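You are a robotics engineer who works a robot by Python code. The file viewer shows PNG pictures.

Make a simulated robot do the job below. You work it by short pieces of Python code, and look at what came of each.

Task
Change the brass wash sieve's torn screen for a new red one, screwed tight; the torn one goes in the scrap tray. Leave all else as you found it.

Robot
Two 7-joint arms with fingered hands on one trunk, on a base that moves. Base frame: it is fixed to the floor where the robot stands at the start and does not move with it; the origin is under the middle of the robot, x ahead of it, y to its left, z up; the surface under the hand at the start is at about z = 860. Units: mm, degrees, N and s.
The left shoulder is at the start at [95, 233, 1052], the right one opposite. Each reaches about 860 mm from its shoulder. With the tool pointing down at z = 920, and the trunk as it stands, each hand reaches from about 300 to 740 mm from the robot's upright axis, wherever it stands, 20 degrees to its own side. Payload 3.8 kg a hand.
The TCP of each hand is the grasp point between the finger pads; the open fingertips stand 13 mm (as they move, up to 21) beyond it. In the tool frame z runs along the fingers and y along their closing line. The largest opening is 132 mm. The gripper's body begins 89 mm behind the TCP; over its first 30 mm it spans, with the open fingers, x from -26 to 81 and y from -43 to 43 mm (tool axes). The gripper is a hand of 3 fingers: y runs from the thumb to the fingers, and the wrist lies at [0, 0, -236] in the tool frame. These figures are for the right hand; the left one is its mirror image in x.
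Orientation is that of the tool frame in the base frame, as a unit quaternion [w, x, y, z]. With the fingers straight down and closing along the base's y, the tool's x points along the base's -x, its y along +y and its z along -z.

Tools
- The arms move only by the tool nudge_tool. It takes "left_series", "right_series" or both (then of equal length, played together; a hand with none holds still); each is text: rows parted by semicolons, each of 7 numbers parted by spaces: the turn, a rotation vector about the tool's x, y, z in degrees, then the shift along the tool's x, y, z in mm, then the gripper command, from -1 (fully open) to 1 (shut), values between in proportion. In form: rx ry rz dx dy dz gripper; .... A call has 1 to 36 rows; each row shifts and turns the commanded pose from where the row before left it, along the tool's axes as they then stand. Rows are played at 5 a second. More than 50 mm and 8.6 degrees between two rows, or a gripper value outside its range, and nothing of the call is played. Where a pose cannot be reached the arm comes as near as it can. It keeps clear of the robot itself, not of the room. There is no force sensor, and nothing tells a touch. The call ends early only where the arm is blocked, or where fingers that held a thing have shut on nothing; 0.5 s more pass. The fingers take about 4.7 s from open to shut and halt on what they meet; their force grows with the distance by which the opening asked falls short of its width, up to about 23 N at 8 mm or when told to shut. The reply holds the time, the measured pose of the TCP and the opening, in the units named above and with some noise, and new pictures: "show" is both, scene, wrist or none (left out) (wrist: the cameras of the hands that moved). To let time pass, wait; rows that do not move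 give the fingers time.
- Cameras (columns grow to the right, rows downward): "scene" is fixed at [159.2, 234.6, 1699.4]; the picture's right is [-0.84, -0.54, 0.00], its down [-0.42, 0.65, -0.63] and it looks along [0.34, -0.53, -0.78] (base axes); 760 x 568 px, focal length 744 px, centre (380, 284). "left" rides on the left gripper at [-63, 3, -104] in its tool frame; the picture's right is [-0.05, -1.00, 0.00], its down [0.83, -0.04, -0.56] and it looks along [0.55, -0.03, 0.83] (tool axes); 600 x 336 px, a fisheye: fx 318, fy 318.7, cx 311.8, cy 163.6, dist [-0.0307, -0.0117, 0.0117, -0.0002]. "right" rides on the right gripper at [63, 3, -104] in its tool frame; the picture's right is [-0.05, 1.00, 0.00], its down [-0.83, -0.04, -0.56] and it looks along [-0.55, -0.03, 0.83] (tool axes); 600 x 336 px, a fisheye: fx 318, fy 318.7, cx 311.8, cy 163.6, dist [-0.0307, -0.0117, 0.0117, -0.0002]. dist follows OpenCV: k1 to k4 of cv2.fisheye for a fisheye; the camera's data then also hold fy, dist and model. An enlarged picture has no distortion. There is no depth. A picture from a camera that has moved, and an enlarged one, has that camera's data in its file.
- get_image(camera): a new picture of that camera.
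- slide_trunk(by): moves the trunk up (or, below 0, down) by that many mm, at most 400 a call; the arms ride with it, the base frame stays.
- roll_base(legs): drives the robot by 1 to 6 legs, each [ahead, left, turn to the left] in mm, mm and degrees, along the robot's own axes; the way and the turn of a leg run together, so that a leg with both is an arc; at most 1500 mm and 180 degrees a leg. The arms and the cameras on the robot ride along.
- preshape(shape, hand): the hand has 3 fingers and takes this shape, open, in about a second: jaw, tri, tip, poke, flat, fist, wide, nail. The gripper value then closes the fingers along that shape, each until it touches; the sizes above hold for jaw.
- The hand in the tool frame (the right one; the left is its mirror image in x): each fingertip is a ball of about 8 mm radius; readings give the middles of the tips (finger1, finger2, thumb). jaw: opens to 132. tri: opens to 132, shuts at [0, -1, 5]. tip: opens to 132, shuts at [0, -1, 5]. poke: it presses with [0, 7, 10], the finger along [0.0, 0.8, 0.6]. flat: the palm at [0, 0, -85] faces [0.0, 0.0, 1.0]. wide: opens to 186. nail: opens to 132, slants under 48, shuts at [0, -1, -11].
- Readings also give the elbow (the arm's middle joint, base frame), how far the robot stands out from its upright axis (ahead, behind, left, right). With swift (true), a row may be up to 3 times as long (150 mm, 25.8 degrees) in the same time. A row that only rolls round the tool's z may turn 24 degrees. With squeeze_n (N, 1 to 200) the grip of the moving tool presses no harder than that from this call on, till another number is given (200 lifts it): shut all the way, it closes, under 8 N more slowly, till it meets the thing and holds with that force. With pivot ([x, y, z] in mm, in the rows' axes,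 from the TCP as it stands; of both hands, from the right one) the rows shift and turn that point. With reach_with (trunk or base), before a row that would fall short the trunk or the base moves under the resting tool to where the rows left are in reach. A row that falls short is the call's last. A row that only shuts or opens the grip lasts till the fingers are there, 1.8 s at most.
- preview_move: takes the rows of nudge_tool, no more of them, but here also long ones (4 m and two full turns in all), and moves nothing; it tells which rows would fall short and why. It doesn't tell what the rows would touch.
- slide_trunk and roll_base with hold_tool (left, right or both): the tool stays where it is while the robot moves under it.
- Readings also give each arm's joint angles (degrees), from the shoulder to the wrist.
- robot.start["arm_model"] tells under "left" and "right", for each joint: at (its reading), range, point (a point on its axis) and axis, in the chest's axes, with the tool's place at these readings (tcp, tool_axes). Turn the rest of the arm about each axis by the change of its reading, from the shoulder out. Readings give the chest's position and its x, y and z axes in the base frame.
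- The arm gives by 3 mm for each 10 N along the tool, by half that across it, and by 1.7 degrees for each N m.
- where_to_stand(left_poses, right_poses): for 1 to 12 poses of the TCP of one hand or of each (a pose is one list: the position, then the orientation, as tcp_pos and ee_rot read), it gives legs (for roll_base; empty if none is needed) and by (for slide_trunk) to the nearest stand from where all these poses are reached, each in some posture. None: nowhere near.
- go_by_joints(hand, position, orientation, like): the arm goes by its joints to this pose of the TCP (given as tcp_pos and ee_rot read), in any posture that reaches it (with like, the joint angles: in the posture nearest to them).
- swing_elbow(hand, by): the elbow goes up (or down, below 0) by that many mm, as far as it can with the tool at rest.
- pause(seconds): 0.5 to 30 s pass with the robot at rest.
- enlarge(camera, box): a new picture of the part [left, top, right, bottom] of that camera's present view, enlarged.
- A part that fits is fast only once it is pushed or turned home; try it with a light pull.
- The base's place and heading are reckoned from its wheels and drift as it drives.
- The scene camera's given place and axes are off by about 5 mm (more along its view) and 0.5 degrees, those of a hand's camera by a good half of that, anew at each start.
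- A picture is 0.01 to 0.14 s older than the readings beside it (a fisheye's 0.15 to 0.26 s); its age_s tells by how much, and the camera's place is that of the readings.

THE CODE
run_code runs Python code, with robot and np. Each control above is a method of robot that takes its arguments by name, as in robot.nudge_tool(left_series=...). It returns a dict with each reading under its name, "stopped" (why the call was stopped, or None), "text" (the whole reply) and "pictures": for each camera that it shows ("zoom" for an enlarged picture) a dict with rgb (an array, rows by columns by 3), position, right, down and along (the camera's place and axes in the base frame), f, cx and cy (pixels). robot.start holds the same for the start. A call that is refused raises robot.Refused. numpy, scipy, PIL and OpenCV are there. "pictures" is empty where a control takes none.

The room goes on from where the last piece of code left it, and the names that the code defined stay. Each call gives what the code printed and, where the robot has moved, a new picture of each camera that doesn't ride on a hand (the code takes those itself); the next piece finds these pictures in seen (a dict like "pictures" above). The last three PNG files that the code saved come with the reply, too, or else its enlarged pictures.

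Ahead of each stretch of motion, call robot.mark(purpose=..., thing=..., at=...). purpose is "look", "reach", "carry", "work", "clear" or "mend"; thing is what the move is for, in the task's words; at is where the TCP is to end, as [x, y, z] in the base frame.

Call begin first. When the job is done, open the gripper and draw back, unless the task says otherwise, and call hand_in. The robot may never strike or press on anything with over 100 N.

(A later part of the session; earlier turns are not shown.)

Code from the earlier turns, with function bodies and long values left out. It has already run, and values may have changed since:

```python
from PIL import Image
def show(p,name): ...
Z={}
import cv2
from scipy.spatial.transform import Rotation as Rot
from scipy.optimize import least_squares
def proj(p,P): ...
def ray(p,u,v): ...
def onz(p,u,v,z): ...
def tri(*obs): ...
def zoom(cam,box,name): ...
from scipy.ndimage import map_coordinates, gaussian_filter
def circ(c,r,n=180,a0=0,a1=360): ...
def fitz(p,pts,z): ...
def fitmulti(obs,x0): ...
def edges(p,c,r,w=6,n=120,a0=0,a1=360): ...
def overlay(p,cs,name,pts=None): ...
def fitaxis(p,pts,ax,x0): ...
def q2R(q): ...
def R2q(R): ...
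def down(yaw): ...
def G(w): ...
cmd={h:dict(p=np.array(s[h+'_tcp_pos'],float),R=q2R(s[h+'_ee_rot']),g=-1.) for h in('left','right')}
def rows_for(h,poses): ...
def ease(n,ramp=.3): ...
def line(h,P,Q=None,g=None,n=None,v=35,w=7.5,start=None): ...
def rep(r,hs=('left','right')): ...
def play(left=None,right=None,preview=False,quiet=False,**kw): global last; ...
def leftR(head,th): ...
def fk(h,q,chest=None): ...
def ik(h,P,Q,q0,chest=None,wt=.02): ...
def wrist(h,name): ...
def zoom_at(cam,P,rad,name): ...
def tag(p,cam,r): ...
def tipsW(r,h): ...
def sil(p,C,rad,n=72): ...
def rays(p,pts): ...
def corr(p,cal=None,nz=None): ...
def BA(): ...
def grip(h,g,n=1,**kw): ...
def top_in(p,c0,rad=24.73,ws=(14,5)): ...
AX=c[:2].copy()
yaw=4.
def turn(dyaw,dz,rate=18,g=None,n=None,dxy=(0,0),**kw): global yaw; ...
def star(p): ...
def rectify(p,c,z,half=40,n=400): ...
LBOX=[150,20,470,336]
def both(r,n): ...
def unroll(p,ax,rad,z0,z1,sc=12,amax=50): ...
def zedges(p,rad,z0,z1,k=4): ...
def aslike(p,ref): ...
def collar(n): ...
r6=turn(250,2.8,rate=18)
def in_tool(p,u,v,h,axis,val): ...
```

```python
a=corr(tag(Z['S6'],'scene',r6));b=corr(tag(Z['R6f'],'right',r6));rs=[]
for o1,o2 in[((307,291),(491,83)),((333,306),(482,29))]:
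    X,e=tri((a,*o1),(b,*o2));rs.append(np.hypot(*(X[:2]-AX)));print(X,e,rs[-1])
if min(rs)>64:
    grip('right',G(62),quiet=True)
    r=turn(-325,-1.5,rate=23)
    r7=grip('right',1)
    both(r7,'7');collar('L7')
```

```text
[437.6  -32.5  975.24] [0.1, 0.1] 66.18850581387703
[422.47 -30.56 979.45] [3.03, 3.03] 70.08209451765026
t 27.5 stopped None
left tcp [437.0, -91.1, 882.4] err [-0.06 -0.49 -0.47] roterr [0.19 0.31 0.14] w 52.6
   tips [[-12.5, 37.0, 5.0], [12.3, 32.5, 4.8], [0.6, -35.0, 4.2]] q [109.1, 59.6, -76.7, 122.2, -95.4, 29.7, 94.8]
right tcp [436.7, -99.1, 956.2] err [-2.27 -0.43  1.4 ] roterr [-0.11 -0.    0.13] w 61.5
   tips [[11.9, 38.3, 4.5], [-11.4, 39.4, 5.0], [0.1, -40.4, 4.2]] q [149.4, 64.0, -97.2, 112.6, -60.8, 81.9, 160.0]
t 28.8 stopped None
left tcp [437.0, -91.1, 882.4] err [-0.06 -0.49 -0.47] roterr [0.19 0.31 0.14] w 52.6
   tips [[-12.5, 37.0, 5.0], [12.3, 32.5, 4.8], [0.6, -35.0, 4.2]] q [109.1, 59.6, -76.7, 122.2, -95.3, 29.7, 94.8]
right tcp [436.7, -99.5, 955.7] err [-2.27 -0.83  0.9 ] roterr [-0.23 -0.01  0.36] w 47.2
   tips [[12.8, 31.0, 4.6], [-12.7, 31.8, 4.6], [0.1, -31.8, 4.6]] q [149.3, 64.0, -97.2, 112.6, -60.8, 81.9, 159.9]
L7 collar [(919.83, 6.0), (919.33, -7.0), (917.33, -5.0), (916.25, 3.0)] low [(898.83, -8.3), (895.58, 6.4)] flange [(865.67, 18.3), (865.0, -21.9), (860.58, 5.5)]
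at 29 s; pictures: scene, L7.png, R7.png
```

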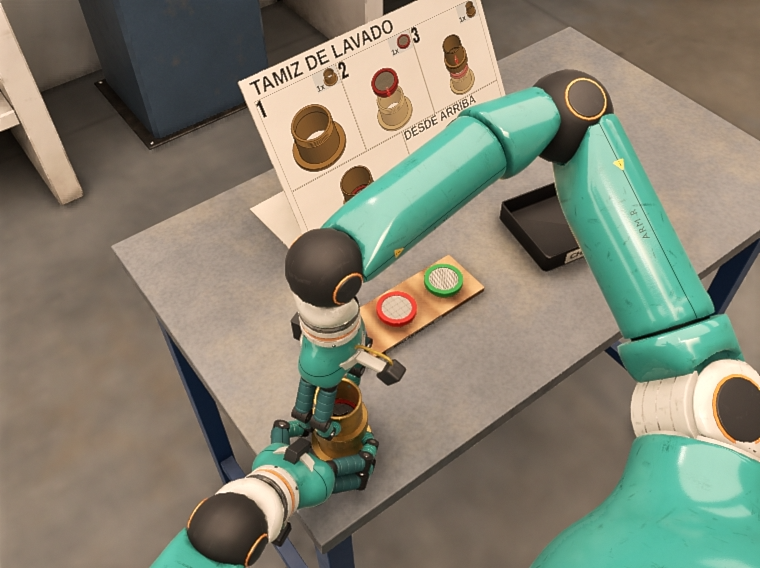

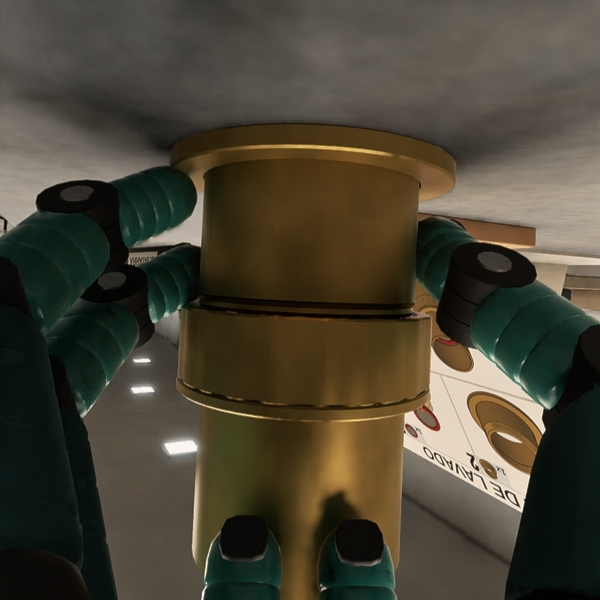

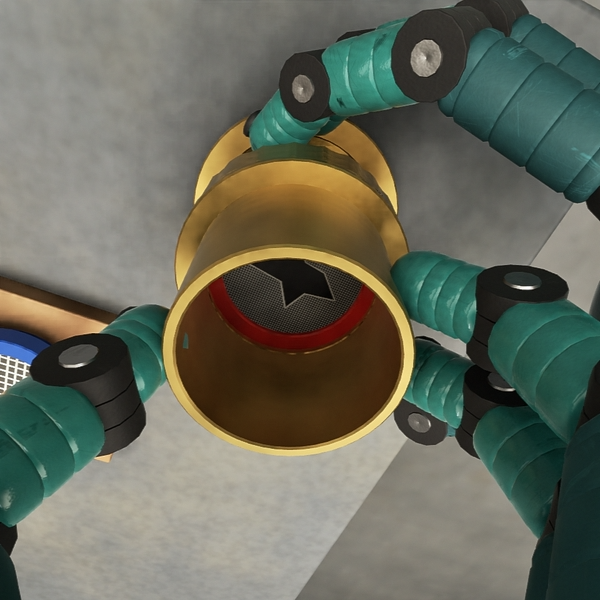

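```python
def stroke(dyaw,dz,off=(0,0),rate=18,pre=0,**kw):
    global yaw
    n=int(np.ceil(abs(dyaw)/rate))+2;p=cmd['right']['p'];o=np.array([*off[:2],0.]);g=cmd['right']['g']
    poses=[(p+o-Rot.from_euler('z',dyaw*t,degrees=True).apply(o)+[0,0,dz*t+pre*min(1,(i+1)/3)],down(yaw+dyaw*t),g) for i,t in enumerate(ease(n,min(.5,2/n)))]
    r=play(right=poses,**kw);yaw+=dyaw;return r
def offs(n,z):
    c,e=top_in(Z[n],[*AX,z],ws=(10,3));o=c-np.array(Z[n]['rd']['right_tcp_pos']);print('top',c,round(e,3),'off',o);return o
o=offs('R7',962.7)
r8=stroke(322,1.8+1.7,o)
both(r8,'8');collar('L8');offs('R8',965);
```

```text
top [438.06 -99.   962.98] 0.04 off [1.36 0.5  7.28]
t 33.2 stopped None
left tcp [437.7, -91.3, 883.4] err [ 0.64 -0.69  0.53] roterr [0.19 0.17 0.22] w 52.6
   tips [[-12.5, 37.0, 5.0], [12.3, 32.5, 4.8], [0.6, -35.0, 4.2]] q [109.0, 59.6, -76.8, 122.1, -95.6, 29.6, 94.9]
right tcp [437.7, -98.3, 956.6] err [-1.25 -0.57 -1.7 ] roterr [-0.14 -0.08  0.17] w 46.1
   tips [[12.8, 31.0, 4.6], [-12.7, 31.8, 4.6], [0.1, -31.8, 4.6]] q [120.8, 59.3, -59.4, 112.1, -73.1, 104.0, -152.7]
L8 collar [(921.58, 16.1), (921.08, -18.8), (919.08, -7.0), (918.5, 7.1)] low [(900.42, -7.2), (895.5, 7.3)] flange [(865.5, 18.5), (864.75, -22.6), (860.5, 5.8)]
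top [438.66 -98.77 964.48] 0.019 off [ 0.96 -0.47  7.88]
at 33 s; pictures: scene, L8.png, R8.png
```

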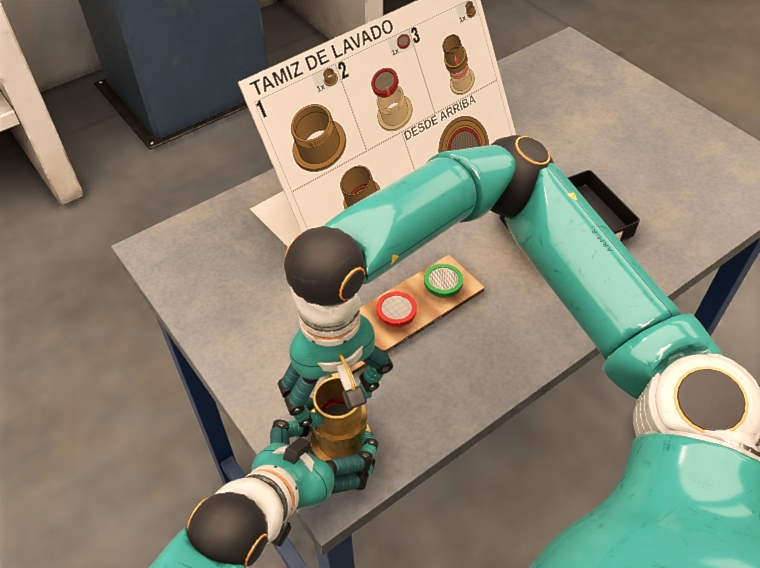

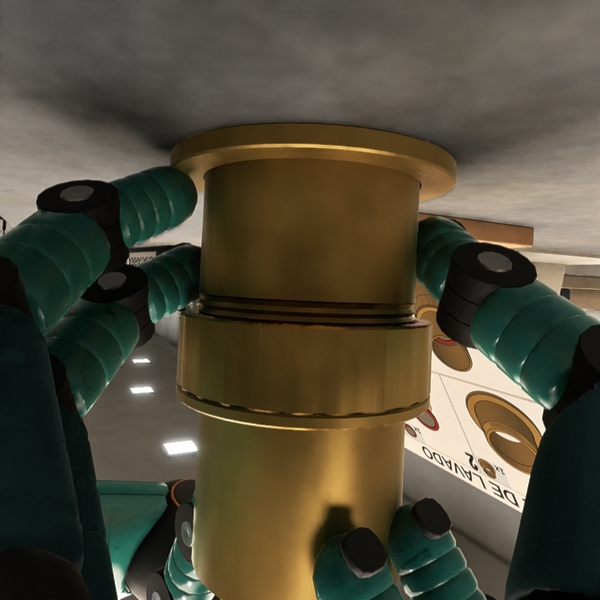

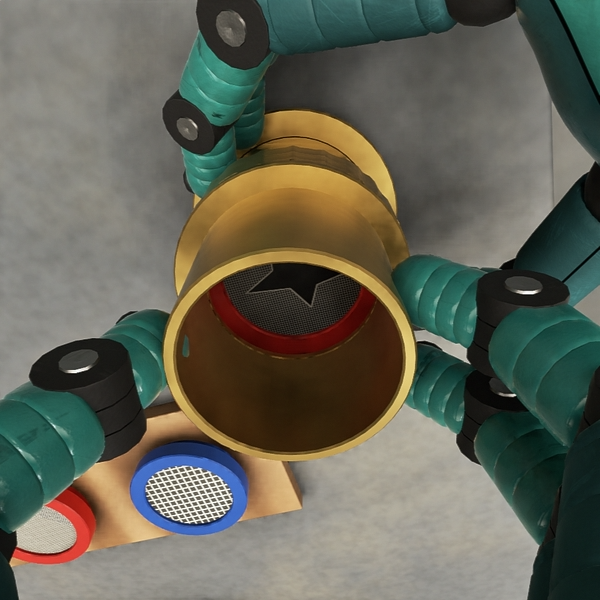

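```python
grip('right',G(62),quiet=True)
d=AX+[1.0,0.3]-cmd['right']['p'][:2]
r=turn(4-yaw,-2.0,rate=23,dxy=d,quiet=True)
r9=grip('right',1)
both(r9,'9');collar('L9');o=offs('R9',964.5)
r10=stroke(160,0.9,o,pre=2.5)
both(r10,'10');collar('L10');offs('R10',966);
```

```text
t 39.5 stopped None
left tcp [436.5, -89.5, 883.9] err [-0.56  1.11  1.03] roterr [0.41 0.11 0.43] w 52.5
   tips [[-12.0, 35.7, 5.0], [11.8, 31.9, 5.4], [0.6, -35.0, 4.2]] q [109.2, 59.6, -76.8, 122.3, -95.8, 29.8, 95.2]
right tcp [438.5, -99.0, 956.7] err [-1.47 -0.63  0.4 ] roterr [ 0.   -0.11  0.01] w 46.4
   tips [[11.5, 30.1, 4.9], [-12.2, 29.8, 5.4], [-0.5, -33.0, 4.1]] q [150.2, 64.0, -98.1, 112.4, -60.4, 81.4, 159.5]
L9 collar [(921.58, 4.3), (921.17, -6.0), (919.17, -5.7), (918.5, 3.3)] low [(900.58, -7.6), (895.58, 6.8)] flange [(865.67, 19.2), (865.0, -23.9), (860.67, 6.6)]
top [439.44 -98.97 964.74] 0.006 off [0.94 0.03 8.04]
t 42.1 stopped None
left tcp [436.4, -91.2, 884.0] err [-0.66 -0.59  1.13] roterr [ 0.13 -0.13  0.19] w 52.5
   tips [[-12.0, 35.7, 5.0], [11.8, 31.9, 5.4], [0.3, -35.5, 4.4]] q [109.2, 59.5, -76.8, 122.2, -95.7, 29.8, 94.9]
right tcp [439.7, -99.3, 958.9] err [-2.1  -0.66 -0.8 ] roterr [-0.08  0.24  0.13] w 46.4
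   tips [[11.5, 30.1, 4.9], [-12.2, 29.8, 5.4], [-0.5, -33.0, 4.1]] q [134.1, 63.4, -77.1, 111.7, -67.1, 93.2, 4.8]
L10 collar [(922.42, 17.5), (921.92, -20.3), (919.92, -6.2), (919.33, 3.6)] low [(901.5, -7.7), (895.58, 7.2)] flange [(865.75, 20.3), (865.0, -25.5), (860.75, 6.9)]
top [436.42 -98.56 965.49] 0.104 off [-3.28  0.74  6.59]
at 42 s; pictures: scene, R9.png, L10.png, R10.png
```

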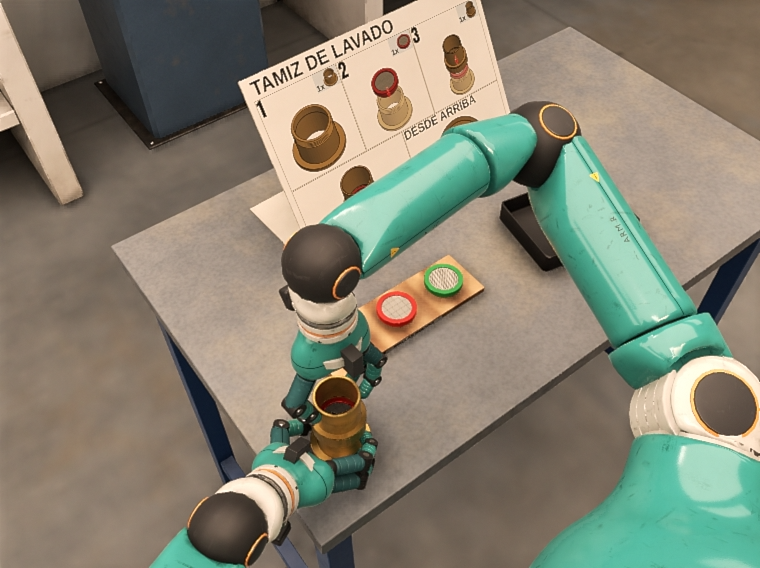

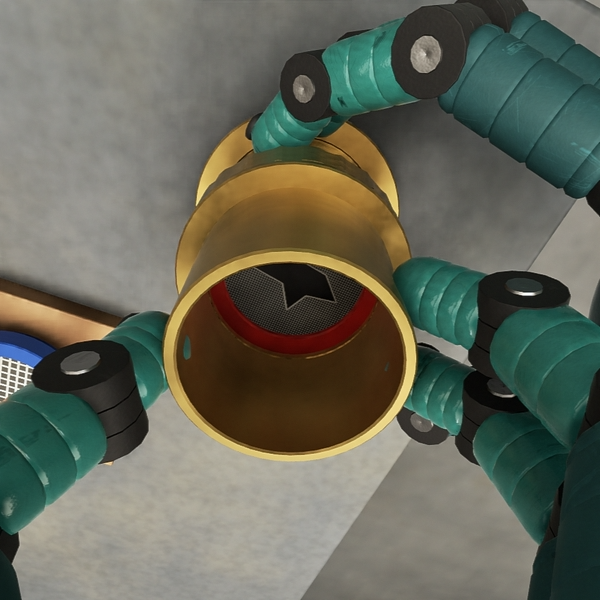

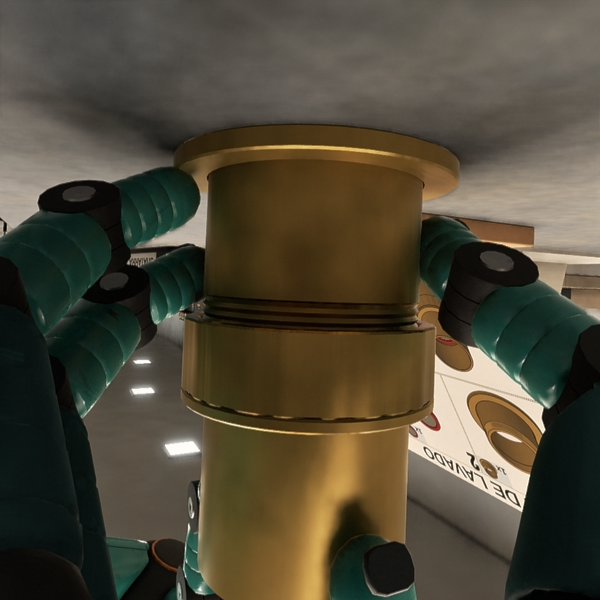

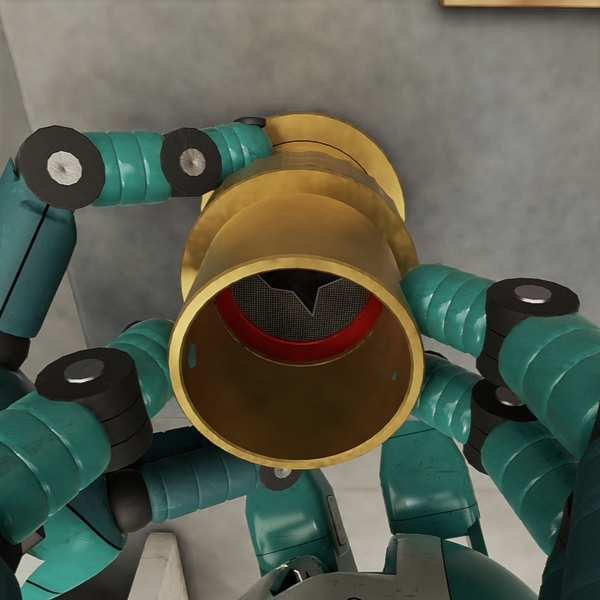

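```python
r11=turn(168,1.2,dxy=AX+[0.7,0]-cmd['right']['p'][:2])
both(r11,'11');collar('L11');offs('R11',967);
```

```text
t 44.7 stopped None
left tcp [436.0, -91.3, 884.0] err [-1.06 -0.69  1.13] roterr [0.2  0.09 0.08] w 52.5
   tips [[-12.0, 35.7, 5.0], [11.8, 31.9, 5.4], [0.3, -35.5, 4.4]] q [109.2, 59.6, -76.8, 122.3, -95.8, 29.8, 95.0]
right tcp [439.9, -98.6, 959.0] err [ 0.23  0.07 -1.9 ] roterr [ 0.06 -0.25  0.09] w 46.1
   tips [[11.5, 30.1, 4.9], [-12.2, 29.8, 5.4], [0.5, -32.5, 4.1]] q [121.3, 59.6, -59.5, 111.9, -72.8, 103.9, -159.0]
L11 collar [(923.33, 18.7), (922.92, -21.0), (920.92, -7.0), (919.83, 5.1)] low [(901.75, 5.2), (895.58, 7.3)] flange [(865.75, 21.5), (865.08, -26.2), (860.75, 7.0)]
top [ 440.15 -100.13  966.84] 0.026 off [ 0.25 -1.53  7.84]
at 45 s; pictures: scene, L11.png, R11.png
```

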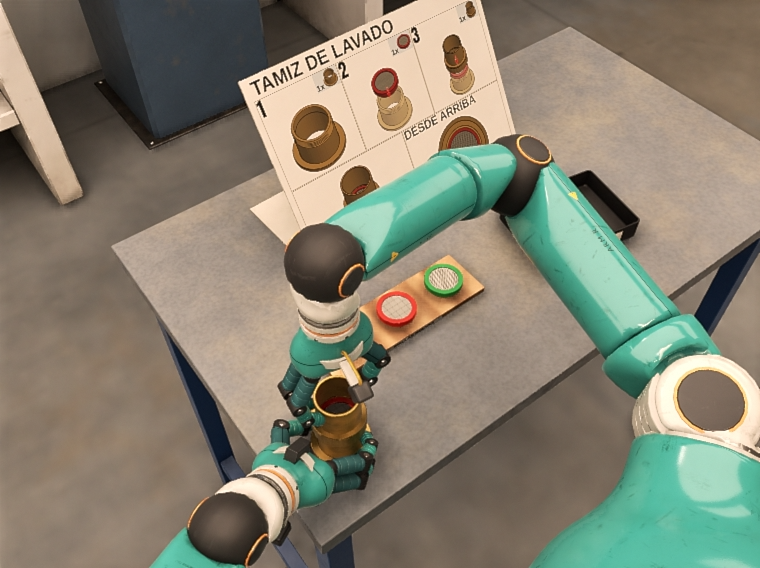

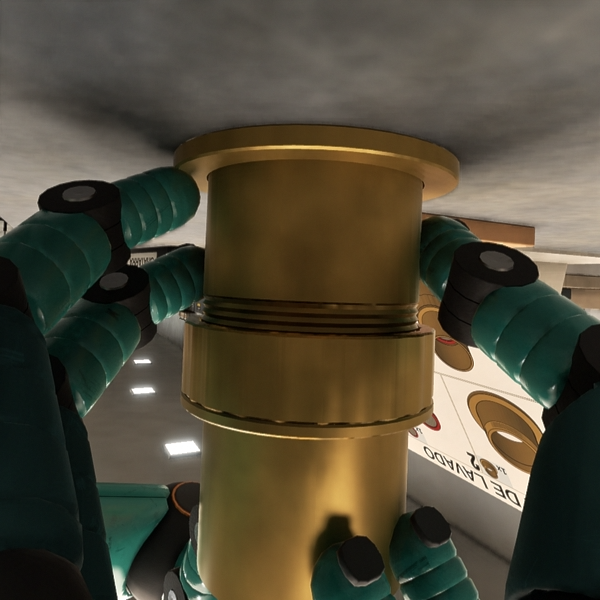

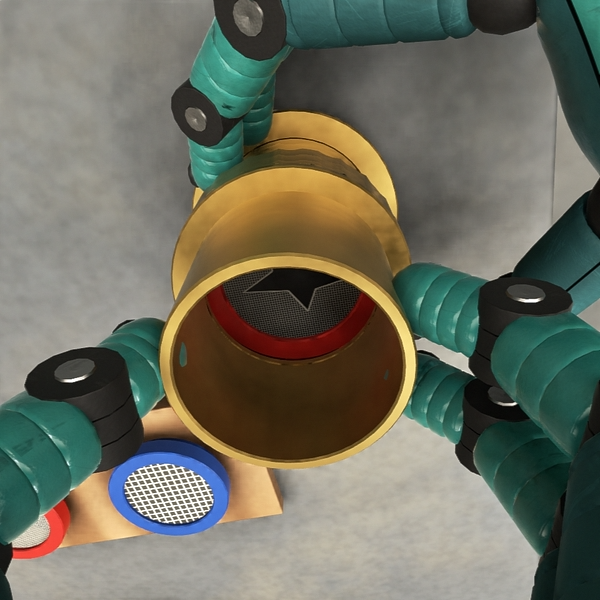

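```python
grip('right',G(62),quiet=True)
d=AX+[1.5,0.3]-cmd['right']['p'][:2]
r=turn(4-yaw,-2.5,rate=23,dxy=d,quiet=True)
r12=grip('right',1)
both(r12,'12');collar('L12');o=offs('R12',966.5)
r13=stroke(150,0.9,(0,0),pre=3)
both(r13,'13');collar('L13');offs('R13',968);
```

```text
t 51.0 stopped None
left tcp [436.0, -91.3, 884.0] err [-1.06 -0.69  1.13] roterr [0.27 0.02 0.11] w 52.6
   tips [[-12.0, 35.7, 5.0], [11.8, 31.9, 5.4], [0.3, -35.5, 4.4]] q [109.1, 59.5, -76.8, 122.2, -95.6, 29.8, 94.9]
right tcp [439.9, -99.0, 958.6] err [-0.57 -0.63  0.2 ] roterr [-0.23 -0.01  0.13] w 47.0
   tips [[12.0, 30.7, 5.5], [-12.9, 30.8, 5.8], [-0.5, -32.6, 5.0]] q [149.4, 64.0, -97.0, 112.0, -60.7, 82.3, 159.7]
L12 collar [(923.33, 6.4), (922.92, -7.7), (920.92, -6.3), (919.83, 3.6)] low [(902.33, -5.6), (895.58, 7.2)] flange [(865.75, 21.2), (865.0, -25.5), (860.75, 6.7)]
top [439.36 -99.14 966.56] 0.012 off [-0.54 -0.14  7.96]
t 53.7 stopped None
left tcp [436.1, -91.0, 883.9] err [-0.96 -0.39  1.03] roterr [0.2  0.02 0.29] w 52.6
   tips [[-12.0, 35.7, 5.0], [11.8, 31.9, 5.4], [-0.1, -35.3, 4.9]] q [109.2, 59.6, -76.8, 122.2, -95.4, 29.8, 94.7]
right tcp [440.0, -98.2, 961.9] err [-0.47  0.17 -0.4 ] roterr [ 0.09 -0.14  0.12] w 46.0
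   tips [[11.9, 31.2, 6.0], [-12.9, 30.8, 5.8], [-0.5, -32.6, 5.0]] q [134.6, 63.5, -76.9, 111.8, -66.9, 93.4, 15.0]
L13 collar [(926.58, 13.3), (926.17, -17.4), (924.17, -8.5), (923.58, 6.8)] low [(897.0, 24.3), (896.0, -26.7)] flange [(865.75, 20.5), (865.08, -25.4), (860.75, 7.1)]
top [437.1  -97.78 969.14] 0.073 off [-2.9   0.42  7.24]
at 54 s; pictures: scene, R12.png, L13.png, R13.png
```

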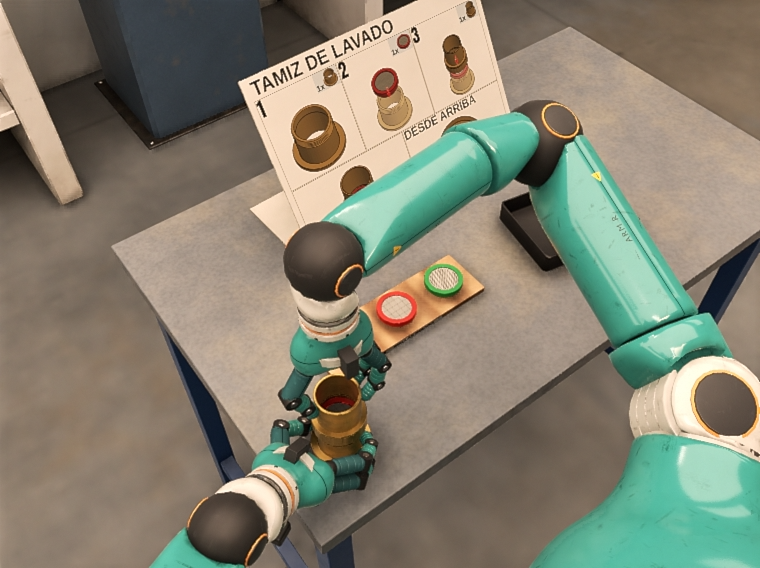

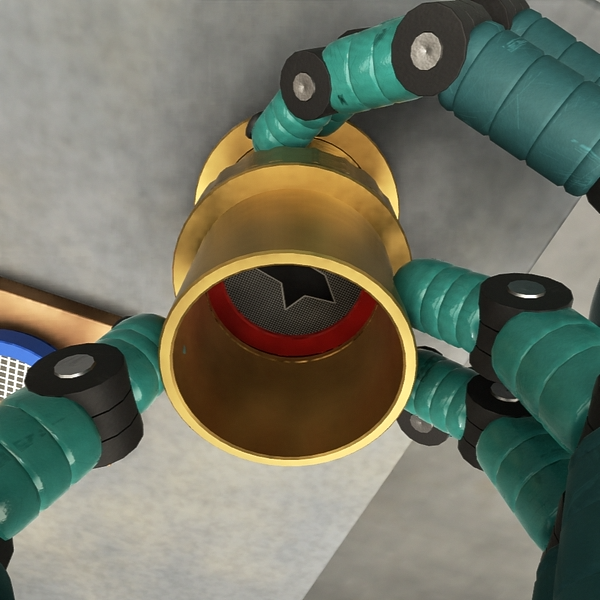

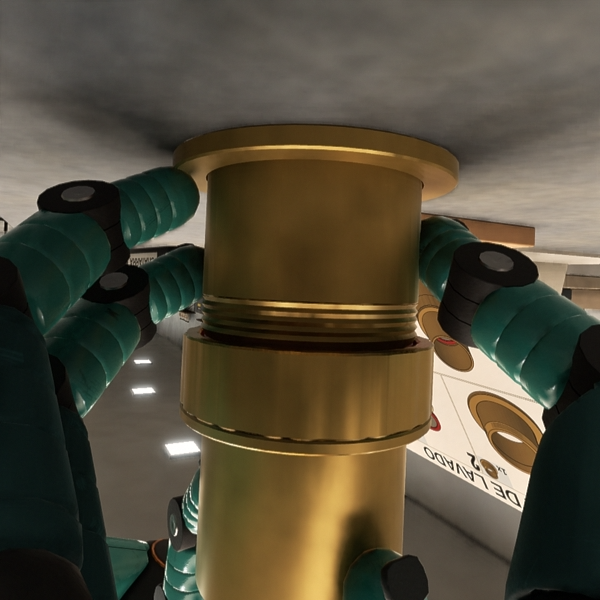

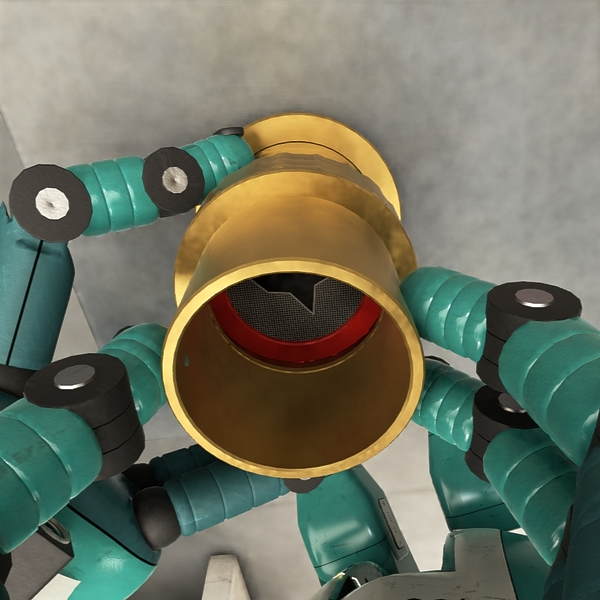

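```python
def path(pts,yaw1=None,g=None,blend=25,vmax=38,v0=5,v1=5,acc=9,h='right',Q1=None):
    P=[cmd[h]['p']]+[np.array(p,float) for p in pts];C=[P[0]]
    for i in range(1,len(P)-1):
        a,b,c=P[i-1],P[i],P[i+1];la,lc=np.linalg.norm(b-a),np.linalg.norm(c-b)
        s0=b+(a-b)/la*min(blend,la*.45);s1=b+(c-b)/lc*min(blend,lc*.45)
        C+=[(1-t)**2*s0+2*t*(1-t)*b+t*t*s1 for t in np.linspace(0,1,20)]
    C=np.array(C+[P[-1]]);S=np.r_[0,np.cumsum(np.linalg.norm(np.diff(C,axis=0),axis=1))];Lg=S[-1]
    ss=np.linspace(0,Lg,600);v=np.minimum(vmax,np.sqrt(np.minimum(v0**2+2*acc*ss*np.minimum(1,ss/40+.2),v1**2+2*acc*(Lg-ss)*np.minimum(1,(Lg-ss)/40+.2))))
    T=np.r_[0,np.cumsum(np.diff(ss)/v[1:])];R0=cmd[h]['R'];Q=Q1 if Q1 is not None else (R0 if yaw1 is None else None)
    n=int(np.ceil(T[-1]));g=cmd[h]['g'] if g is None else g
    ang=abs(yaw1-yaw) if Q is None else np.degrees((R0.inv()*Q).magnitude())
    n=max(n,int(np.ceil(ang/8.2/.85)))
    si=np.interp(np.linspace(0,T[-1],n+1)[1:],T,ss);e=ease(n,.15)
    return [(np.array([np.interp(x,S,C[:,k]) for k in range(3)]),down(yaw+(yaw1-yaw)*t) if Q is None else R0*Rot.from_rotvec((R0.inv()*Q).as_rotvec()*t),g) for x,t in zip(si,e)]
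def go(pts,yaw1=None,g=None,kw={},**k):
    global yaw
    r=play(right=path(pts,yaw1,g,**k),**kw)
    if yaw1 is not None and not kw.get('preview'): yaw=yaw1
    return r
PARK=np.array([392.,-212.])
p=cmd['right']['p'];FREE=dict(p=p.copy(),yaw=yaw)
robot.mark(purpose='carry',thing="wash sieve's screw top",at=[392,-212,917])
r14=go([[p[0],p[1],992],[*PARK,992],[*PARK,916.8]],v1=3)
tag(zoom('left',LBOX,'L14'),'left',r14);tag(zoom_at('right',[*PARK,890],75,'R14'),'right',r14)
print(top_in(Z['R14'],[*PARK,924],ws=(14,3)))
tag(zoom('scene',[290,340,470,475],'S14'),'scene',r14);
```

```text
t 56.3 stopped None
left tcp [436.1, -91.0, 883.9] err [-0.96 -0.39  1.03] roterr [ 0.31 -0.01  0.4 ] w 52.6
   tips [[-12.0, 35.7, 5.0], [11.8, 31.9, 5.4], [-0.1, -35.3, 4.9]] q [109.2, 59.6, -76.8, 122.2, -95.4, 29.8, 94.7]
right tcp [391.2, -212.9, 916.8] err [-0.8 -0.9  0. ] roterr [ 0.09 -0.14 -0.02] w 46.0
   tips [[11.9, 31.2, 6.0], [-12.9, 30.8, 5.8], [-0.5, -32.6, 5.0]] q [127.7, 87.2, -77.8, 130.5, -69.1, 89.2, 7.7]
(array([ 391.43, -212.18,  927.28]), 0.19443029041659443)
at 56 s; pictures: scene, L14.png, R14.png, S14.png
```

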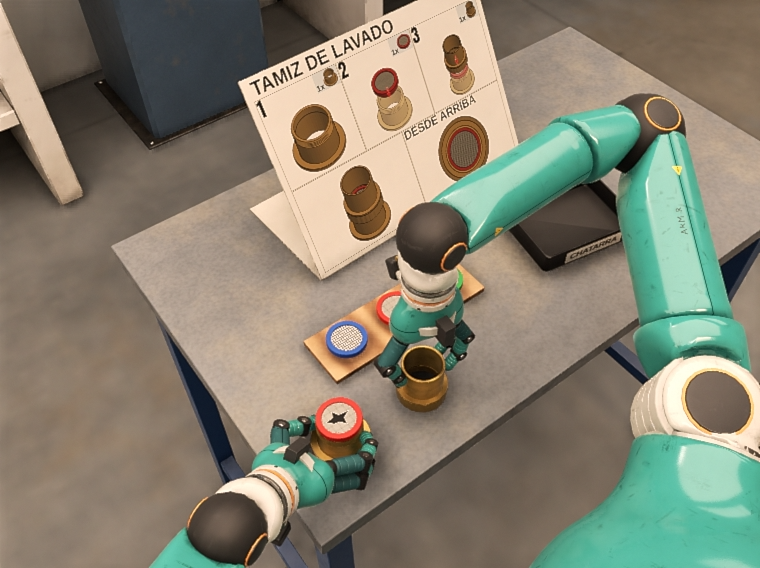

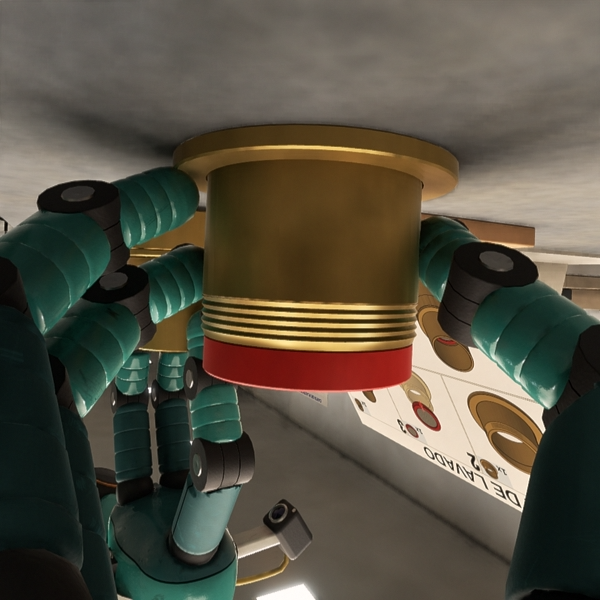

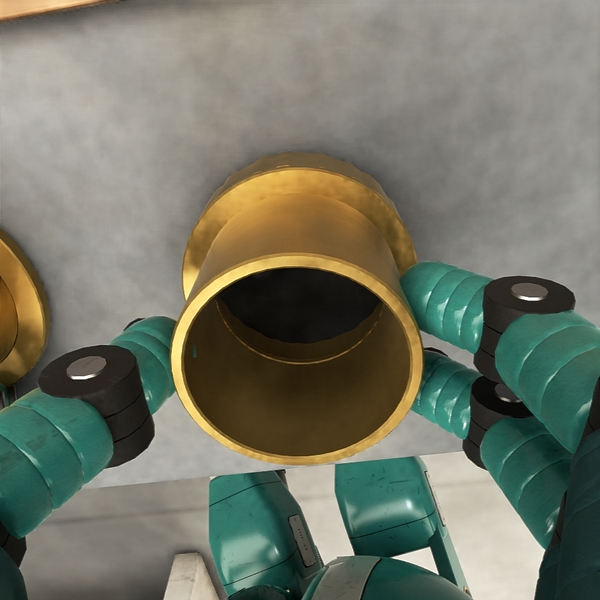

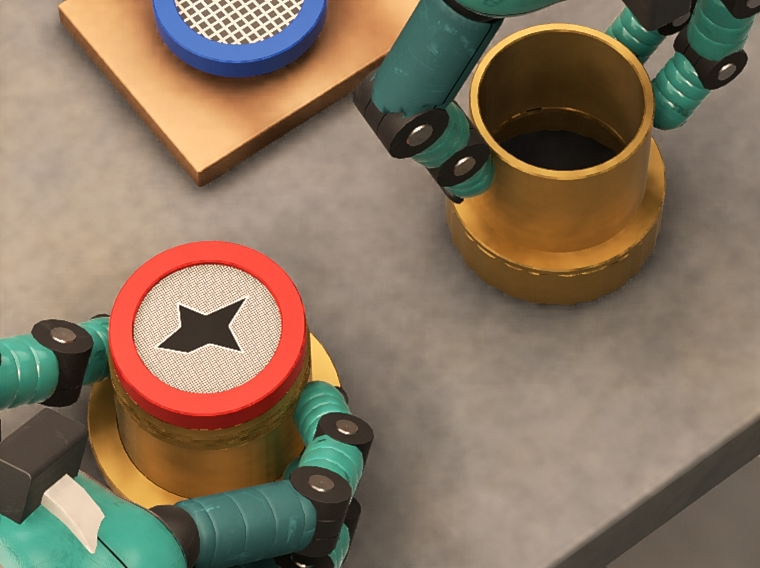

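```python
pL=aslike(Z['L14'],Z['L4'])
print(zedges(pL,28,900,920,6))
def cyl_axis(p,lpts,rpts,rad):
    p=corr(p)
    def f(ax):
        d=rays(p,np.array(lpts+rpts,float))[:,:2];d/=np.linalg.norm(d,axis=1)[:,None];v=ax-p['position'][:2];return np.abs(d[:,0]*v[1]-d[:,1]*v[0])-rad
    return least_squares(f,AX).x
print('base by left cam',cyl_axis(pL,[(207,185),(204,290)],[(422,190),(419,295)],29.07))
ps=corr(Z['S14'])
c,rr,e=fitz(ps,[(110,328),(208,241),(305,328),(208,415)],914);pts=edges(ps,c,rr,3,a0=-150,a1=30);print('screen outer',fitz(ps,pts,914))
c,rr,e=fitz(ps,[(132,326),(208,260),(283,326),(208,393)],914);pts=edges(ps,c,rr,3);print('screen inner',fitz(ps,pts,914))
c,rr,e=fitz(ps,[(479,100),(562,31),(645,100),(562,170)],923.5);pts=edges(ps,c,rr,3);print('top inner',fitz(ps,pts,923.5))
pl=corr(pL)
def zat(p,u,v,ax,rad):
    d=ray(p,u,v);o=p['position'];a=d[:2]@d[:2];b=2*(o[:2]-ax)@d[:2];c=((o[:2]-ax)**2).sum()-rad**2;t=(-b-np.sqrt(max(0,b*b-4*a*c)))/2/a;return o+t*d
print(zat(pl,170,352,c[:2],27.3),zat(pl,200,212,c[:2],33.4))
print(fitz(corr(Z['R14']),[(183,362),(297,267),(412,362),(297,455)],923.5))
pr=corr(Z['red']);c,rr,e=fitz(pr,[(137,262),(376,74),(615,262),(376,453)],886);ro=edges(pr,c,rr,4,a0=-150,a1=30)
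for z in(882,886,890): print(fitz(pr,[(137,262),(376,74),(615,262),(376,453)],z),fitz(corr(Z['Rred']),[(145,290),(290,177),(460,315),(315,427)],z))
tag(zoom_at('left',[*PARK,875],45,'L14b'),'left',r14);
```

```text
[(906.25, 23.4), (904.25, -31.7), (903.25, 28.0), (902.25, -29.3), (901.33, 29.6), (900.33, -29.4)]
base by left cam [ 438.93 -100.44]
screen outer (array([440.79, -98.97, 914.  ]), np.float64(27.79471883456932), np.float64(0.114954176062379))
screen inner (array([440.61, -98.98, 914.  ]), np.float64(20.92316318657786), np.float64(0.1522130762921792))
top inner (array([ 392.41, -212.95,  923.5 ]), np.float64(24.5951099202582), np.float64(0.168257078457267))
[ 388.82 -185.85  925.95] [ 399.57 -180.41  863.82]
(array([ 388.06, -211.47,  923.5 ]), np.float64(24.673805046119583), np.float64(0.22220817585642927))
(array([ 483.25, -297.16,  882.  ]), np.float64(27.93532481886648), np.float64(0.035798431795602964)) (array([ 485.93, -296.9 ,  882.  ]), np.float64(28.117645754003284), np.float64(0.1280369960280861))
(array([ 481.66, -294.55,  886.  ]), np.float64(27.79887826078818), np.float64(0.03562357888676739)) (array([ 482.84, -295.77,  886.  ]), np.float64(27.761249485453128), np.float64(0.1264141038407439))
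(array([ 480.06, -291.94,  890.  ]), np.float64(27.662431702718333), np.float64(0.035448725977977956)) (array([ 479.75, -294.65,  890.  ]), np.float64(27.404853216899177), np.float64(0.12479121165338944))
at 56 s; pictures: L14b.png
```

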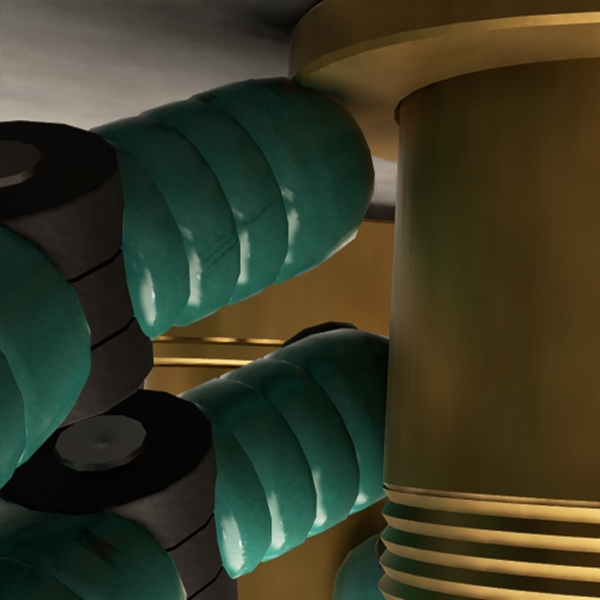

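```python
p=cmd['right']['p']-[0,0,1.5];Q=cmd['right']['R']
r=play(right=[(p,Q,1),(p,Q,G(70))],quiet=True);PARKcmd=p.copy();print(r['right_tcp_pos'],r['right_gripper_width'])
AX=np.array([440.,-98.8])
robot.mark(purpose='reach',thing="torn screen",at=[440,-99,916])
r15=go([[*PARK,958],[440.4,-98.5,952],[440.4,-98.5,916]],yaw1=150,blend=15,v1=4)
both(r15,'15');print(tipsW(r15,'right'))
tag(zoom('scene',[290,340,470,475],'S15'),'scene',r15);
```

```text
[391.6, -213.3, 916.4] 69.5
t 60.0 stopped None
left tcp [436.1, -91.0, 883.9] err [-0.96 -0.39  1.03] roterr [ 0.31 -0.01  0.4 ] w 52.6
   tips [[-12.0, 35.7, 5.0], [11.8, 31.9, 5.4], [-0.1, -35.3, 4.9]] q [109.1, 59.5, -76.8, 122.1, -95.4, 29.7, 94.7]
right tcp [439.4, -99.4, 917.1] err [-1.  -0.9  1.1] roterr [-0.09 -0.33  0.34] w 69.6
   tips [[12.0, 43.1, 5.6], [-11.9, 43.3, 5.2], [-0.2, -44.5, 3.9]] q [130.5, 63.3, -79.4, 115.2, -71.8, 88.7, 20.2]
[[ 428.53 -142.8   911.5 ]
 [ 407.66 -131.15  911.76]
 [ 461.27  -60.64  913.27]]
at 60 s; pictures: scene, L15.png, R15.png, S15.png
```

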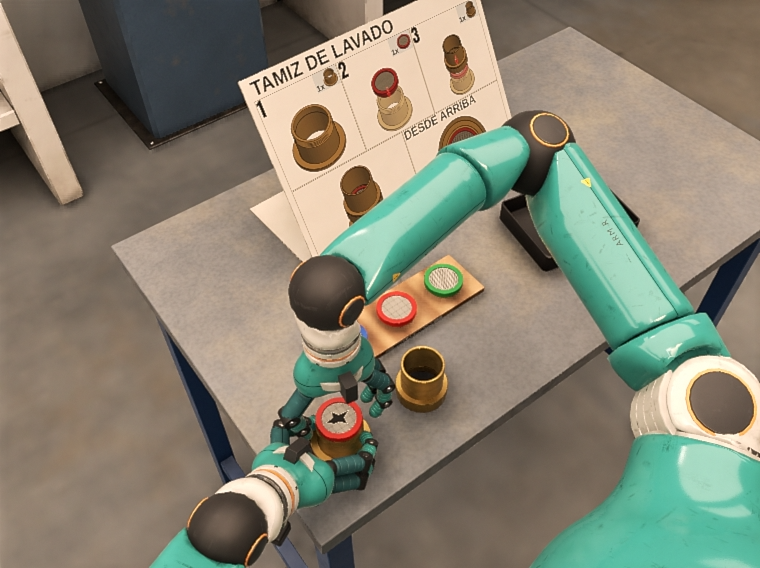

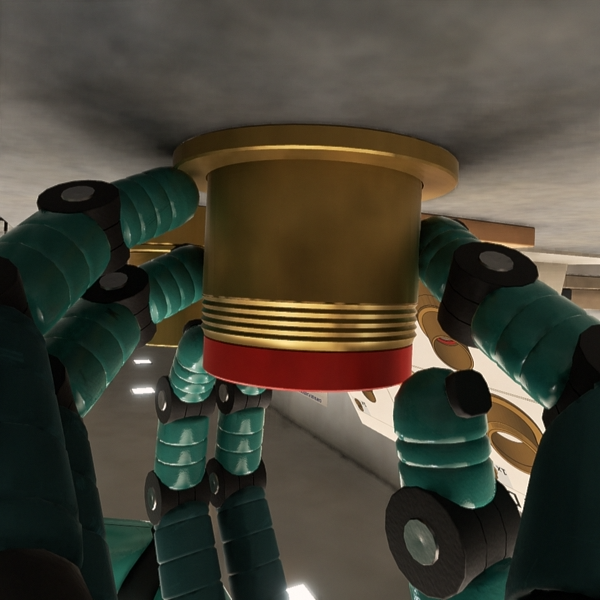

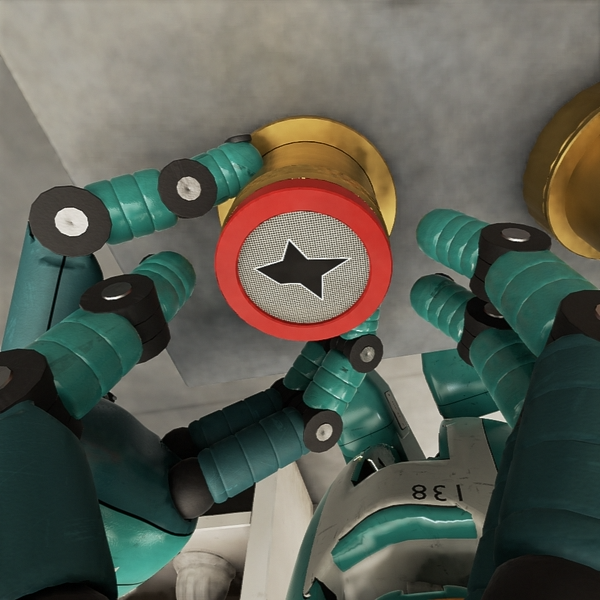

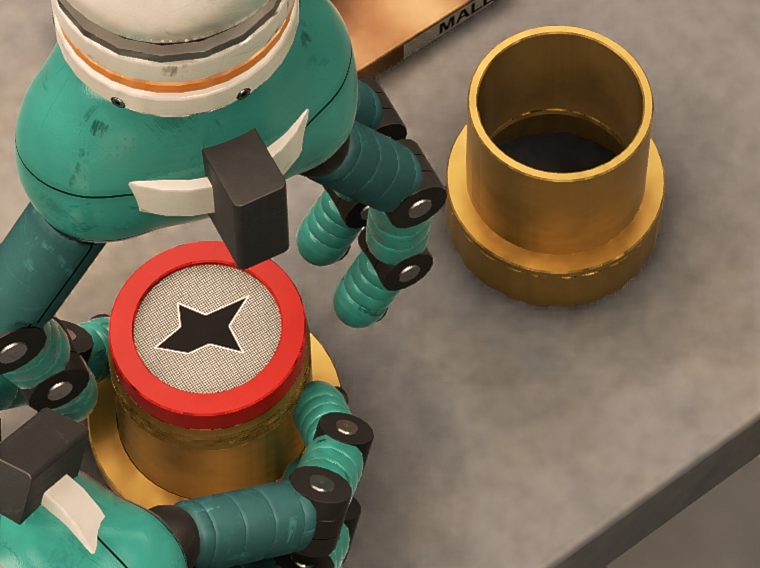

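```python
pl=corr(aslike(Z['L15'],Z['L4']))
def zover(p,u,v,xy):
    d=ray(p,u,v);t=((np.array(xy)-p['position'][:2])@d[:2])/(d[:2]@d[:2]);return p['position']+t*d
print('thumb bottom',zover(pl,435,367,[461,-61]),'finger bottom',zover(pl,197,321,[407.7,-131]),'ring top',zat(pl,308,391,AX,28),'ring bottom',zat(pl,308,350,AX,28))
def ring_in(p,pts,z0,rad=27.8,arc=70):
    pc=corr(p);c,rr,e=fitz(pc,pts,z0)
    v=c[:2]-pc['position'][:2];a=np.degrees(np.arctan2(v[1],v[0]))
    for w in(6,3):
        po=edges(pc,c,rr,w,a0=a-85,a1=a+85);pi=edges(pc,c,rr*20.9/27.8,w,a0=a+180-arc,a1=a+180+arc)
        def f(x):
            out=[]
            for q,R_ in((po,rad),(pi,20.9)):
                d=rays(pc,q);P=pc['position']+d*((x[2]-pc['position'][2])/d[:,2])[:,None];out.append(np.hypot(P[:,0]-x[0],P[:,1]-x[1])-R_)
            return np.concatenate(out)
        r=least_squares(f,c,loss='cauchy',f_scale=.2);c=r.x;rr=rad
    rd=p['rd'];t=q2R(rd['right_ee_rot']).inv().apply(c-np.array(rd['right_tcp_pos']))
    print('ring',c,'in tool',t,'res',np.median(np.abs(r.fun)).round(3));return c,t
c15,t15=ring_in(Z['R15'],[(215,265),(303,188),(391,265),(303,341)],914)
```

```text
thumb bottom [459.32 -61.7  907.62] finger bottom [ 405.46 -130.77  906.57] ring top [435.31 -71.2  914.96] ring bottom [434.96 -71.26 906.28]
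ring [436.89 -97.89 913.07] in tool [-2.95 -0.06  4.01] res 0.041
at 60 s; pictures: none, as the robot has not moved
```

```python
p=cmd['right']['p']-[0,0,3.3];Q=cmd['right']['R']
r16=play(right=[(p,Q,G(66)),(p,Q,1)],squeeze_n=10);SEAT=p.copy()
both(r16,'16');print(tipsW(r16,'right'))
c16,t16=ring_in(Z['R16'],[(212,270),(303,190),(393,270),(303,346)],914)
```

```text
t 61.7 stopped None
left tcp [436.1, -91.0, 883.9] err [-0.96 -0.39  1.03] roterr [0.2  0.02 0.29] w 52.6
   tips [[-12.0, 35.7, 5.0], [11.8, 31.9, 5.4], [-0.1, -35.3, 4.9]] q [109.1, 59.5, -76.8, 122.1, -95.5, 29.7, 94.7]
right tcp [439.4, -98.9, 913.4] err [-1.  -0.4  0.7] roterr [ 0.02 -0.36  0.45] w 49.2
   tips [[11.5, 32.2, 5.4], [-12.1, 32.8, 5.0], [-0.4, -32.7, 4.0]] q [130.2, 63.3, -79.5, 115.4, -72.1, 88.4, 20.2]
[[ 433.56 -132.58  907.95]
 [ 412.73 -121.47  908.22]
 [ 455.2   -70.25  909.51]]
ring [437.66 -97.8  916.6 ] in tool [-2.04 -0.11 -3.21] res 0.08
at 62 s; pictures: scene, L16.png, R16.png
```

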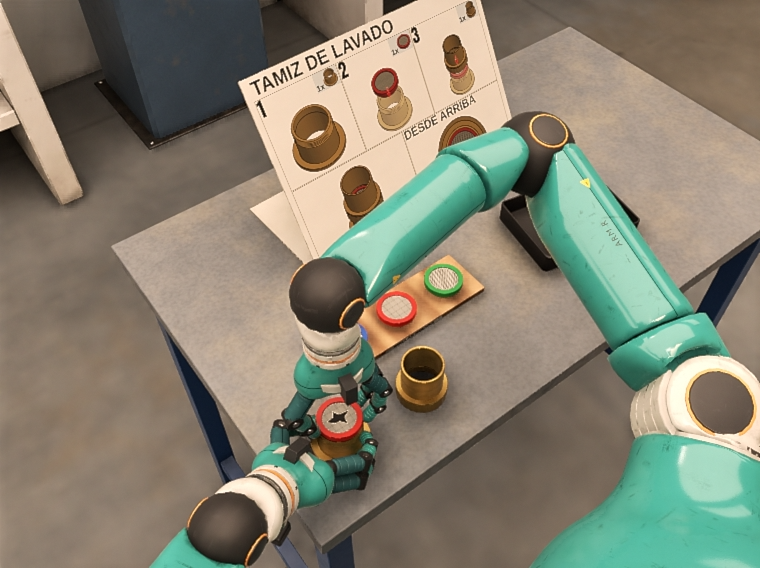

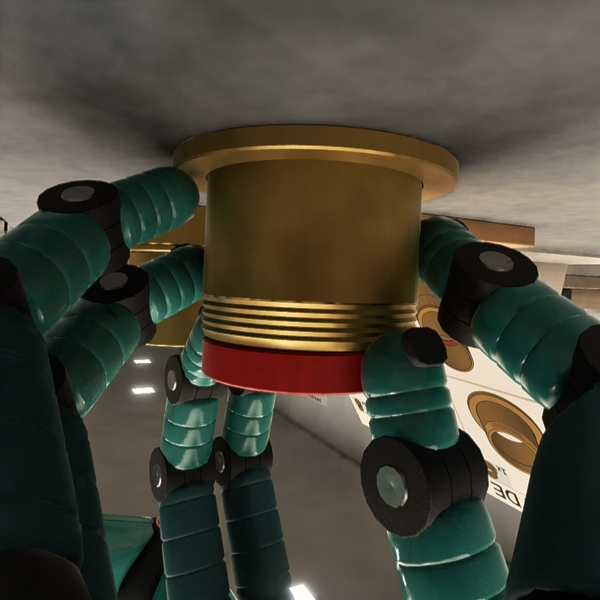

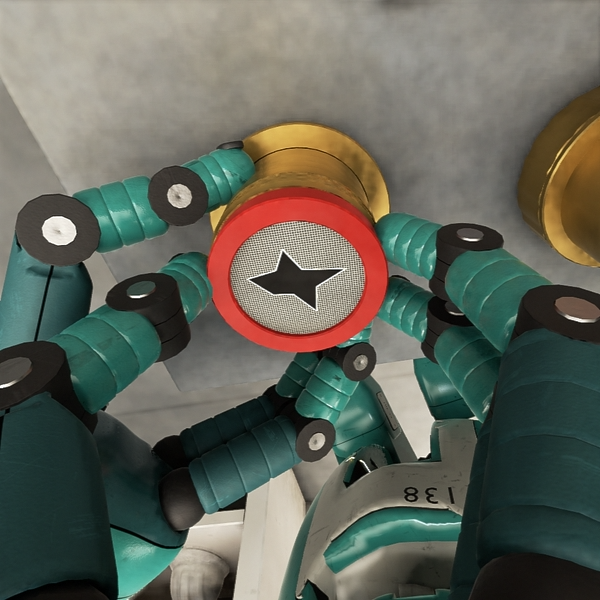

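```python
c16,t16=ring_in(Z['R16'],[(208,272),(298,196),(387,275),(298,352)],914)
TRAY=np.array([352.,-592.])
ps=corr(tag(dict(seen['scene']),'scene',r16))
print([onz(ps,u,v,890) for u,v in[(501,204),(549,254),(640,219),(588,171)]])
robot.mark(purpose='carry',thing="torn screen",at=[352,-592,882])
p=cmd['right']['p'];Q=cmd['right']['R']
r17=play(right=[(p+[0,0,d],Q,1) for d in(3,9,17,25)])
both(r17,'17');tag(zoom('scene',[290,365,400,475],'S17'),'scene',r17);
```

```text
ring [437.62 -97.67 916.52] in tool [-2.14 -0.2  -3.13] res 0.07
[array([ 450.46, -547.13,  890.  ]), array([ 345.  , -492.59,  890.  ]), array([ 259.14, -630.52,  890.  ]), array([ 367.15, -688.27,  890.  ])]
t 62.9 stopped None
left tcp [436.1, -90.9, 883.9] err [-0.96 -0.29  1.03] roterr [0.2  0.02 0.29] w 52.6
   tips [[-12.0, 35.7, 5.0], [11.8, 31.9, 5.4], [-0.1, -35.3, 4.9]] q [109.3, 59.6, -76.7, 122.2, -95.4, 29.8, 94.7]
right tcp [439.5, -98.6, 937.9] err [-0.9 -0.1  0.2] roterr [-0.09 -0.33  0.45] w 48.3
   tips [[12.0, 30.7, 5.1], [-12.1, 32.8, 5.0], [-0.4, -32.7, 4.0]] q [133.5, 63.8, -79.3, 113.9, -69.0, 90.3, 19.1]
at 63 s; pictures: scene, L17.png, R17.png, S17.png
```

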